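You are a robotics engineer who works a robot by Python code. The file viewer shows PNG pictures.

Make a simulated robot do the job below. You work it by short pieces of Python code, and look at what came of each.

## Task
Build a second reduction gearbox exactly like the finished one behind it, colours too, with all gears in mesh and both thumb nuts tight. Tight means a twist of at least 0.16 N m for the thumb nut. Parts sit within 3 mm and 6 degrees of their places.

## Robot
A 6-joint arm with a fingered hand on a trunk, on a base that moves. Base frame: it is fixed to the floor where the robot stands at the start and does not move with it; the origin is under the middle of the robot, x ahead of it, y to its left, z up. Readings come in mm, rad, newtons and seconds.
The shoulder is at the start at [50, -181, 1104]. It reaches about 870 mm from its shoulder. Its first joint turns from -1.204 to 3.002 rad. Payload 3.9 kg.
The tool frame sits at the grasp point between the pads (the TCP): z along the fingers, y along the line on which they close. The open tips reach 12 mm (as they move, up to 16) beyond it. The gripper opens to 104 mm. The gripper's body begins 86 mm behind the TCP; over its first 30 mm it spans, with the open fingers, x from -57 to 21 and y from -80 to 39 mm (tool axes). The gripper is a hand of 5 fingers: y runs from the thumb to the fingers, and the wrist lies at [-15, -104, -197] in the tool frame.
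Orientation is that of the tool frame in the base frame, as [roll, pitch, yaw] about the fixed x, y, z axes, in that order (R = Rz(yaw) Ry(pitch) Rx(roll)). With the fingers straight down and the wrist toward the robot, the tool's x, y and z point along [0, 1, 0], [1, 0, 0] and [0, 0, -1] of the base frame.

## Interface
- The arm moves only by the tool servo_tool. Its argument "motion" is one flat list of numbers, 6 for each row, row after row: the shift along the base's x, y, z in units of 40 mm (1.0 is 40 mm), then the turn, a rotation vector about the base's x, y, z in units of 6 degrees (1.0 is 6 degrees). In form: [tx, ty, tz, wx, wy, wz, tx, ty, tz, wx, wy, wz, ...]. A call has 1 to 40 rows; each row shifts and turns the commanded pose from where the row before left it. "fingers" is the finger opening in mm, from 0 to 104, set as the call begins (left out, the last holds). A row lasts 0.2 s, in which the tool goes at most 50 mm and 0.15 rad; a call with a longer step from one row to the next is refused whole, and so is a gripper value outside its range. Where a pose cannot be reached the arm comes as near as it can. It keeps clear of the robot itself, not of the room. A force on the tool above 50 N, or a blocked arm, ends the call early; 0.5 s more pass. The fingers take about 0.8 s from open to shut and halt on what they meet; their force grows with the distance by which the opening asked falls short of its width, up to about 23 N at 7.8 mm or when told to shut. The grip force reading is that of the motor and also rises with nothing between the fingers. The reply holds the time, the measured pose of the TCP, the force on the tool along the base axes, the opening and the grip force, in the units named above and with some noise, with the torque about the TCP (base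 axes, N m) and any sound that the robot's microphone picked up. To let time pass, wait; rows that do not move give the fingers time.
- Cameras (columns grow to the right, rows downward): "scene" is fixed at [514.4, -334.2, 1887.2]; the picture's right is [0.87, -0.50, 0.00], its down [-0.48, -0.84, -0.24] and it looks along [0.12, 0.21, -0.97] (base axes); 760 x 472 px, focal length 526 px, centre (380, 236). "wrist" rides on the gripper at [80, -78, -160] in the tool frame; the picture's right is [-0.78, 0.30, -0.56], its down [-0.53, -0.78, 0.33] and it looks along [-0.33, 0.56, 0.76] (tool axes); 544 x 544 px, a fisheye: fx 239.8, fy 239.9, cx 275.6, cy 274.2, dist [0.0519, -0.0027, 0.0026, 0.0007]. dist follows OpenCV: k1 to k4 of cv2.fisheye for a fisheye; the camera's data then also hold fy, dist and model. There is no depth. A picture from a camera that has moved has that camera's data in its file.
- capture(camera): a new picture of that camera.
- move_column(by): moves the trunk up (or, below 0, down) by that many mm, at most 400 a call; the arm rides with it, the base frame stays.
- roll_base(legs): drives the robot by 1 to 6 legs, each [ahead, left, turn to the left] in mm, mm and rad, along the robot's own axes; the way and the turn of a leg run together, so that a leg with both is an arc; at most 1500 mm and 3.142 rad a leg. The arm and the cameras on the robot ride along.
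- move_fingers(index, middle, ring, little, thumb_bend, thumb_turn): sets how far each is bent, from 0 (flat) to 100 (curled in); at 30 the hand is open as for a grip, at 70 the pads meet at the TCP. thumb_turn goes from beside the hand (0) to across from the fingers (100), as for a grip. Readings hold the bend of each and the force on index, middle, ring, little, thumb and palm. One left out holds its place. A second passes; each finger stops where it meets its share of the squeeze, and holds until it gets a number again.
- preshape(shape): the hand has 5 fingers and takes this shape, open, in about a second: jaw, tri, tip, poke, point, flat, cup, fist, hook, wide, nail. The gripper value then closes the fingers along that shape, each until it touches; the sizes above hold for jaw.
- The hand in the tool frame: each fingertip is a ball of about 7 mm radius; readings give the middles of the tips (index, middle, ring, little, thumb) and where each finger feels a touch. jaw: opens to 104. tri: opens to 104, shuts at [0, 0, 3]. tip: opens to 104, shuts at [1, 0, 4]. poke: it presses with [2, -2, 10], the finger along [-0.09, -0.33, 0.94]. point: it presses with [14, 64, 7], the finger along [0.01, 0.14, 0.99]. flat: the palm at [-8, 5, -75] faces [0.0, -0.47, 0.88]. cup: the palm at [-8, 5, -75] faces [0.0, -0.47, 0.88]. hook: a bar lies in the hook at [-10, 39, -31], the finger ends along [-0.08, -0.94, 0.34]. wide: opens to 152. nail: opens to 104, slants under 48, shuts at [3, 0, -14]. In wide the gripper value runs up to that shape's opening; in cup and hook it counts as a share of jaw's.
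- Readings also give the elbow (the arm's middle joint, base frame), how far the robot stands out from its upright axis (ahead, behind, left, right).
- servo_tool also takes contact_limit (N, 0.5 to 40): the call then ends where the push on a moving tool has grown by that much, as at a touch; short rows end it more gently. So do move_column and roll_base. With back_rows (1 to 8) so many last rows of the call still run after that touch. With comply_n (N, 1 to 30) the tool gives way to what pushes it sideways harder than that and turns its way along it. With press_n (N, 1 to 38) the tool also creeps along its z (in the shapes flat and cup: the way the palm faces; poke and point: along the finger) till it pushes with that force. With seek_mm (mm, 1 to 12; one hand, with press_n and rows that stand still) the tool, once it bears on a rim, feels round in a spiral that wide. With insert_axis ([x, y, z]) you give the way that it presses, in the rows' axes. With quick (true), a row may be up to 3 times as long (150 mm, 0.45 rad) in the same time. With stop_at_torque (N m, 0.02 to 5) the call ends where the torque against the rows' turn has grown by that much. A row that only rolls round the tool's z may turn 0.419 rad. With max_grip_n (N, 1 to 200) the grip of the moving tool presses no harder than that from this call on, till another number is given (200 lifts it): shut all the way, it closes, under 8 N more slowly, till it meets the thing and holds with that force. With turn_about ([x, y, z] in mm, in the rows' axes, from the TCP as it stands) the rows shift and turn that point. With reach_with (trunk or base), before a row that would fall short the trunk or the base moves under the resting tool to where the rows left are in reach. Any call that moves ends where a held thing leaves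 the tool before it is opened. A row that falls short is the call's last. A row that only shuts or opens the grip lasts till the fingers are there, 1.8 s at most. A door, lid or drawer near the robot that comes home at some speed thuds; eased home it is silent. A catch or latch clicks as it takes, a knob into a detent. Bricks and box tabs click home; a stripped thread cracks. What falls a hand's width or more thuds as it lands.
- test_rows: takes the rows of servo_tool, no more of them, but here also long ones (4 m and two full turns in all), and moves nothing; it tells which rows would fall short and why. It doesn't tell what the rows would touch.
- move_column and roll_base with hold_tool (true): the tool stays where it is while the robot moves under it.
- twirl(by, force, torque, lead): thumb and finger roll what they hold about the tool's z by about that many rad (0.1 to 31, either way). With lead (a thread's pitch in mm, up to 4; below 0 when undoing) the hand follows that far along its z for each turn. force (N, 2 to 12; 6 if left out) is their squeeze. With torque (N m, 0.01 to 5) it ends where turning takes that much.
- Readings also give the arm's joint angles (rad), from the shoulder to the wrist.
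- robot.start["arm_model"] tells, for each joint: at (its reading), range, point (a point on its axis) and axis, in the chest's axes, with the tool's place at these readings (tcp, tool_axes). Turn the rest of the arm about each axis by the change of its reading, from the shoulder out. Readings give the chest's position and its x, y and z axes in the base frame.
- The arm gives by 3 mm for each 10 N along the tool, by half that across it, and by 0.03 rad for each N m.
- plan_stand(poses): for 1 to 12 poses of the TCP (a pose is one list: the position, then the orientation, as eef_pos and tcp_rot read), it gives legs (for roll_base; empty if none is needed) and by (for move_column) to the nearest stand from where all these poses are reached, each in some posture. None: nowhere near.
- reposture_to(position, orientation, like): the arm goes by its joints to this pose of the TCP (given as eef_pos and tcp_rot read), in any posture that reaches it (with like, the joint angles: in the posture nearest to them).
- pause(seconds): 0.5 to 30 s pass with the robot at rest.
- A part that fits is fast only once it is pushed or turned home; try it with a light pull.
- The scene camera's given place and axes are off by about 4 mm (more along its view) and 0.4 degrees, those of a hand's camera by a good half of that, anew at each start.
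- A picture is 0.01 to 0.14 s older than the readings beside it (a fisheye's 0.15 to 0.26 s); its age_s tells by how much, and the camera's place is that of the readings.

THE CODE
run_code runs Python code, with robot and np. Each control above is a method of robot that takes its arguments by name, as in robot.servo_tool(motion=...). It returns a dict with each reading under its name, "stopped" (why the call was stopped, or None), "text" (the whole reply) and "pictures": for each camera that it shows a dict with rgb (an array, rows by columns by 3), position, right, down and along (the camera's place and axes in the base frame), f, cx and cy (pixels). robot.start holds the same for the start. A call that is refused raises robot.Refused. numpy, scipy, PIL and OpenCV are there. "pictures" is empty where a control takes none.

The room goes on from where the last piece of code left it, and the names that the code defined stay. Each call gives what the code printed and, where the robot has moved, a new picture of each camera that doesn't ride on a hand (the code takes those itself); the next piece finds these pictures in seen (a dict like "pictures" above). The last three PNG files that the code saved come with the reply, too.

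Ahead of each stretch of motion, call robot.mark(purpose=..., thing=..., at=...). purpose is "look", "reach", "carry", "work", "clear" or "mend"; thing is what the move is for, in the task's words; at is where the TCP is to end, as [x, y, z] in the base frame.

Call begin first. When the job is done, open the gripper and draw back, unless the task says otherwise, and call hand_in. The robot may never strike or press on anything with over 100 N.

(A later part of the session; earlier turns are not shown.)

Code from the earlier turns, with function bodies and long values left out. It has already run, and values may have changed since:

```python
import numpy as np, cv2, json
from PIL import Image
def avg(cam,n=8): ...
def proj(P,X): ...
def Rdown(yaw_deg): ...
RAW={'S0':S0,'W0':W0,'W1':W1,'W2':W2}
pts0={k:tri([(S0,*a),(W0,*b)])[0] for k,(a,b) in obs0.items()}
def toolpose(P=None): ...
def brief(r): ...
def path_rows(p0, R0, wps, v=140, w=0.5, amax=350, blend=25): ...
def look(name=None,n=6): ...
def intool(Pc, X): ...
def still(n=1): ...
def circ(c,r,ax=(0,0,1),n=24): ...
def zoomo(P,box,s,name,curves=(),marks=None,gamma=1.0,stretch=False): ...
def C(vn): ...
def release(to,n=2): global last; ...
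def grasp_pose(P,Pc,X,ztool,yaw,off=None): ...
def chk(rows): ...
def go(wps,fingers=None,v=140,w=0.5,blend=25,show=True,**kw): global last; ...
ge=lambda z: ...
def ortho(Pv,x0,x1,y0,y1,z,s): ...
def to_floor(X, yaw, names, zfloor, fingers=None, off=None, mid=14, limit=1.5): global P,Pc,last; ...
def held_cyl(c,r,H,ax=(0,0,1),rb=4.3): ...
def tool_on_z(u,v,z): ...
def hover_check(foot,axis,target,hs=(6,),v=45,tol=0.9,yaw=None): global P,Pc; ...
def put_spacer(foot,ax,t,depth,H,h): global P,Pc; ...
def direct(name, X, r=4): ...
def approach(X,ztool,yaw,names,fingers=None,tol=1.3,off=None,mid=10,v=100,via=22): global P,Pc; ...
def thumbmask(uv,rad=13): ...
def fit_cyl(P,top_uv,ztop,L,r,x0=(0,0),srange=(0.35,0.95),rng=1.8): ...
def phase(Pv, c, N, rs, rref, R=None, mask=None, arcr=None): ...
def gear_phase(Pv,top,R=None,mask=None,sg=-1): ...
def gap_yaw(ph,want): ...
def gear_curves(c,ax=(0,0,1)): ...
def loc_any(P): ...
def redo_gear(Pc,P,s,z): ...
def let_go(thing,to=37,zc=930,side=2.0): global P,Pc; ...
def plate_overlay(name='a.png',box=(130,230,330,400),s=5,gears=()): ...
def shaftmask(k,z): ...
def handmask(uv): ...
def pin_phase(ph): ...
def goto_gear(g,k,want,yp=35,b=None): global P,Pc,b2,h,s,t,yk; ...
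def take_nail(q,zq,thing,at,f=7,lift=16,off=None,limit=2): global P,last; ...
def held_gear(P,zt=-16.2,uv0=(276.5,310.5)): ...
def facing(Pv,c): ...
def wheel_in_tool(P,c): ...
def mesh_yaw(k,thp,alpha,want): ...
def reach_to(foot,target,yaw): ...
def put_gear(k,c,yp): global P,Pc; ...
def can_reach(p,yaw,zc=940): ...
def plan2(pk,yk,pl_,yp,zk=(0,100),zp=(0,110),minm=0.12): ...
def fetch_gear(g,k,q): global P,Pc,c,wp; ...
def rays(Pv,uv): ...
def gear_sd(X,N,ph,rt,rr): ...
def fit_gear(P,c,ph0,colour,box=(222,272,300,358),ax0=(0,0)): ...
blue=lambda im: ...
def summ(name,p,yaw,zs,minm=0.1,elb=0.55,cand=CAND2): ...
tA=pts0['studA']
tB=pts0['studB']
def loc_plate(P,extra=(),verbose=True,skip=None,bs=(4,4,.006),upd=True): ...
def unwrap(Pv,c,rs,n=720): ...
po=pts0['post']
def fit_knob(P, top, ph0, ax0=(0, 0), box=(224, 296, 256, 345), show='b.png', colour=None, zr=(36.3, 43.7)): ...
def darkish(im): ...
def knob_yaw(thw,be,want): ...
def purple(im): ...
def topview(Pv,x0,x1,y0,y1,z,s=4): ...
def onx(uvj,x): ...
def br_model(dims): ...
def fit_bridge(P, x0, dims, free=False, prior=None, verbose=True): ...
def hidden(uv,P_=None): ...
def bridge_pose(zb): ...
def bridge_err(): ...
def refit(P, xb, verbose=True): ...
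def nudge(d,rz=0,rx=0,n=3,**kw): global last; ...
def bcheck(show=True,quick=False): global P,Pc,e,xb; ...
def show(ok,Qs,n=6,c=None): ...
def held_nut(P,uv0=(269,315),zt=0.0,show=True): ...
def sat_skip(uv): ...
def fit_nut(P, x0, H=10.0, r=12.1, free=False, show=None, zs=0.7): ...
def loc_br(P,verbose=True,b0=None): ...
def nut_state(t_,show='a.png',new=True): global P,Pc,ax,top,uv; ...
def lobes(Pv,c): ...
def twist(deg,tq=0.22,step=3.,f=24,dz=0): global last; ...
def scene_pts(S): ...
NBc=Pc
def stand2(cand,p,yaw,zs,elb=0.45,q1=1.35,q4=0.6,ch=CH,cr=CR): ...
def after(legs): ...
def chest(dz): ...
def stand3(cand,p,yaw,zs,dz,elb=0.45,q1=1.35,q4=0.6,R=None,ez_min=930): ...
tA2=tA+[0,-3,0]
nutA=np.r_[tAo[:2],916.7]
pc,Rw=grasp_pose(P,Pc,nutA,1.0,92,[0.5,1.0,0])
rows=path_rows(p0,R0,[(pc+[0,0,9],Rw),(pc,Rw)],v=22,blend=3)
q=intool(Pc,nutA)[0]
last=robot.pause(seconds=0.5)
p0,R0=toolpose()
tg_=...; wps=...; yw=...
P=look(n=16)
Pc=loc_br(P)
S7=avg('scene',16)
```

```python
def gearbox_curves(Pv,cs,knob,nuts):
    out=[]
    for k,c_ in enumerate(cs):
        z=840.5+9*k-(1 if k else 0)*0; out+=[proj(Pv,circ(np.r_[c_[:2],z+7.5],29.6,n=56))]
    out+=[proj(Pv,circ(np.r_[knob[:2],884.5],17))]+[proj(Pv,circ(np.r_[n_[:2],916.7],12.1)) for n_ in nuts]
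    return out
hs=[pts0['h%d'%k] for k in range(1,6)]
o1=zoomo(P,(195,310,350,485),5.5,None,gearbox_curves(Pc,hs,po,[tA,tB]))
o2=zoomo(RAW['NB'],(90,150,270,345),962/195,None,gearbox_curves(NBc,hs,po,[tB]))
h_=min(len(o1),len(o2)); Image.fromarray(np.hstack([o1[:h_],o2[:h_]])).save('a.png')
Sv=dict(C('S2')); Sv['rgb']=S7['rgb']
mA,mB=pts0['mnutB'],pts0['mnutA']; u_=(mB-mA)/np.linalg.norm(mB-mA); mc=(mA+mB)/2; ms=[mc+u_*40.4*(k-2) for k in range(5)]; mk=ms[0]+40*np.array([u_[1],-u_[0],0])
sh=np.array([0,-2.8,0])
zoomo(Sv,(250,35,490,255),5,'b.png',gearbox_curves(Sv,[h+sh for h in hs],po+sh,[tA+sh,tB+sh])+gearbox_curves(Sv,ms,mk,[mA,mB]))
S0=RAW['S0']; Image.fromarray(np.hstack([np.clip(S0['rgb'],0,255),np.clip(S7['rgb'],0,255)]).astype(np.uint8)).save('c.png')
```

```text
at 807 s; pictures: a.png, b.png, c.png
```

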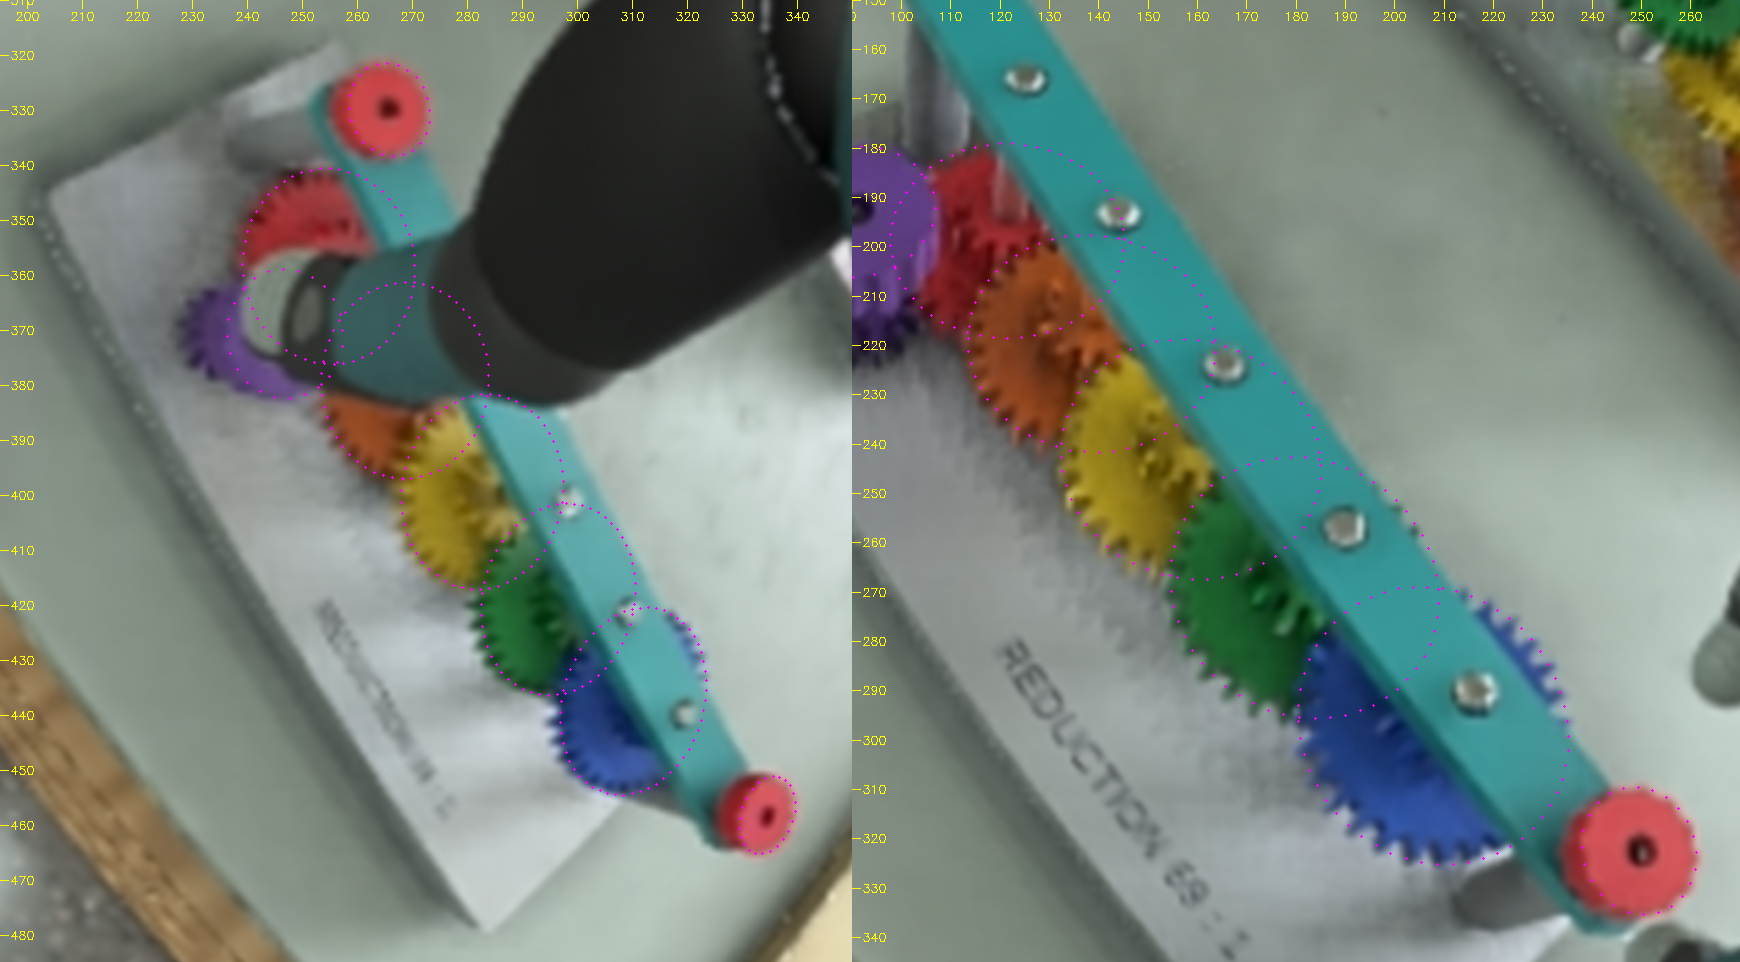

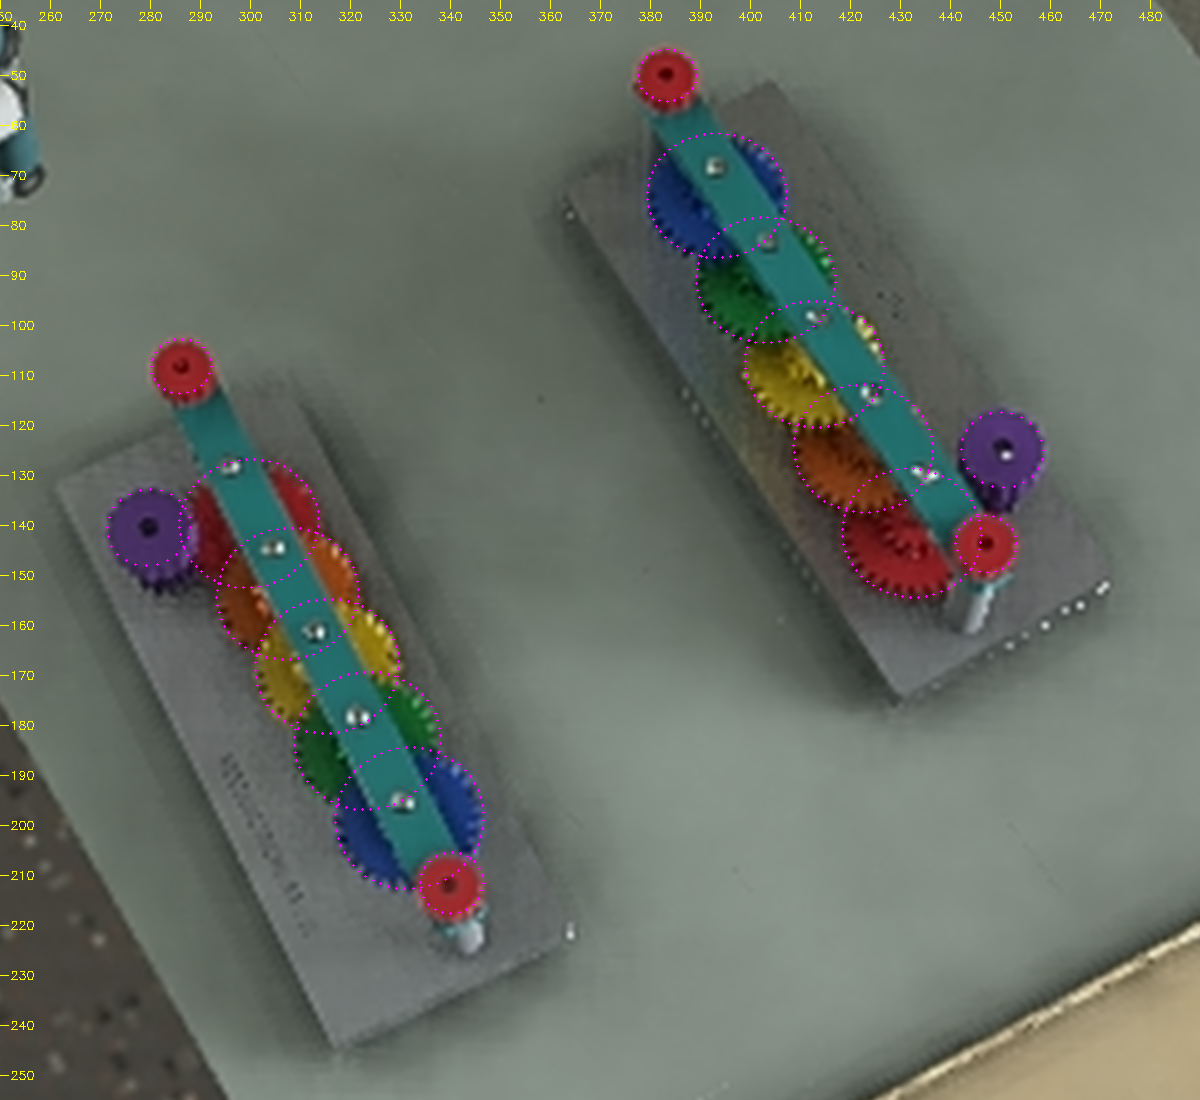

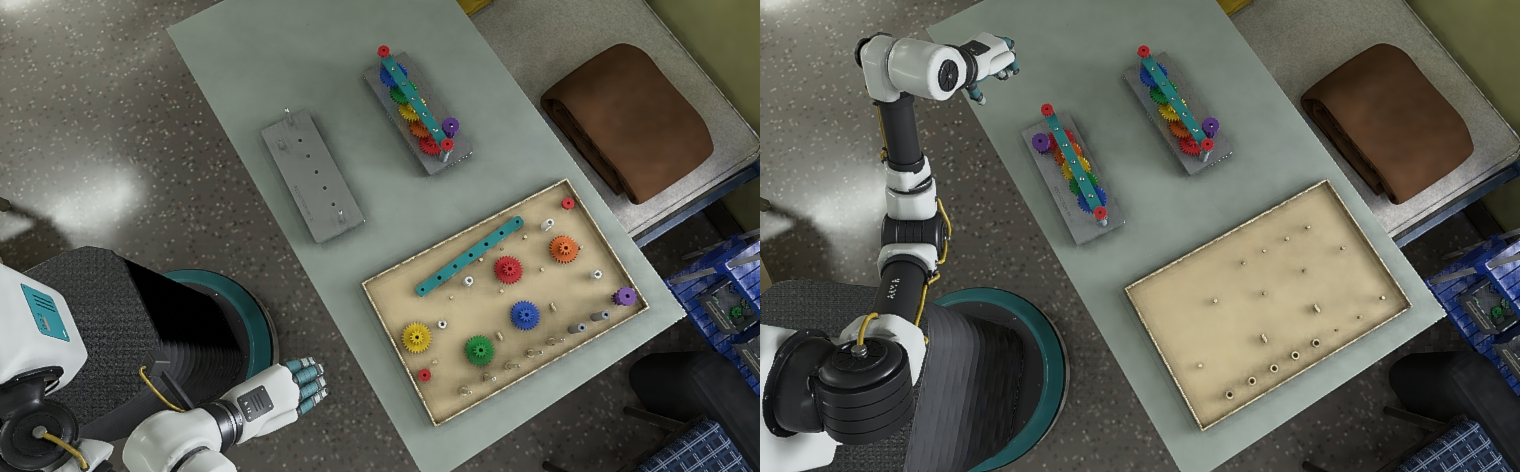

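Request:
hand_in()

```text
Handed in.
```

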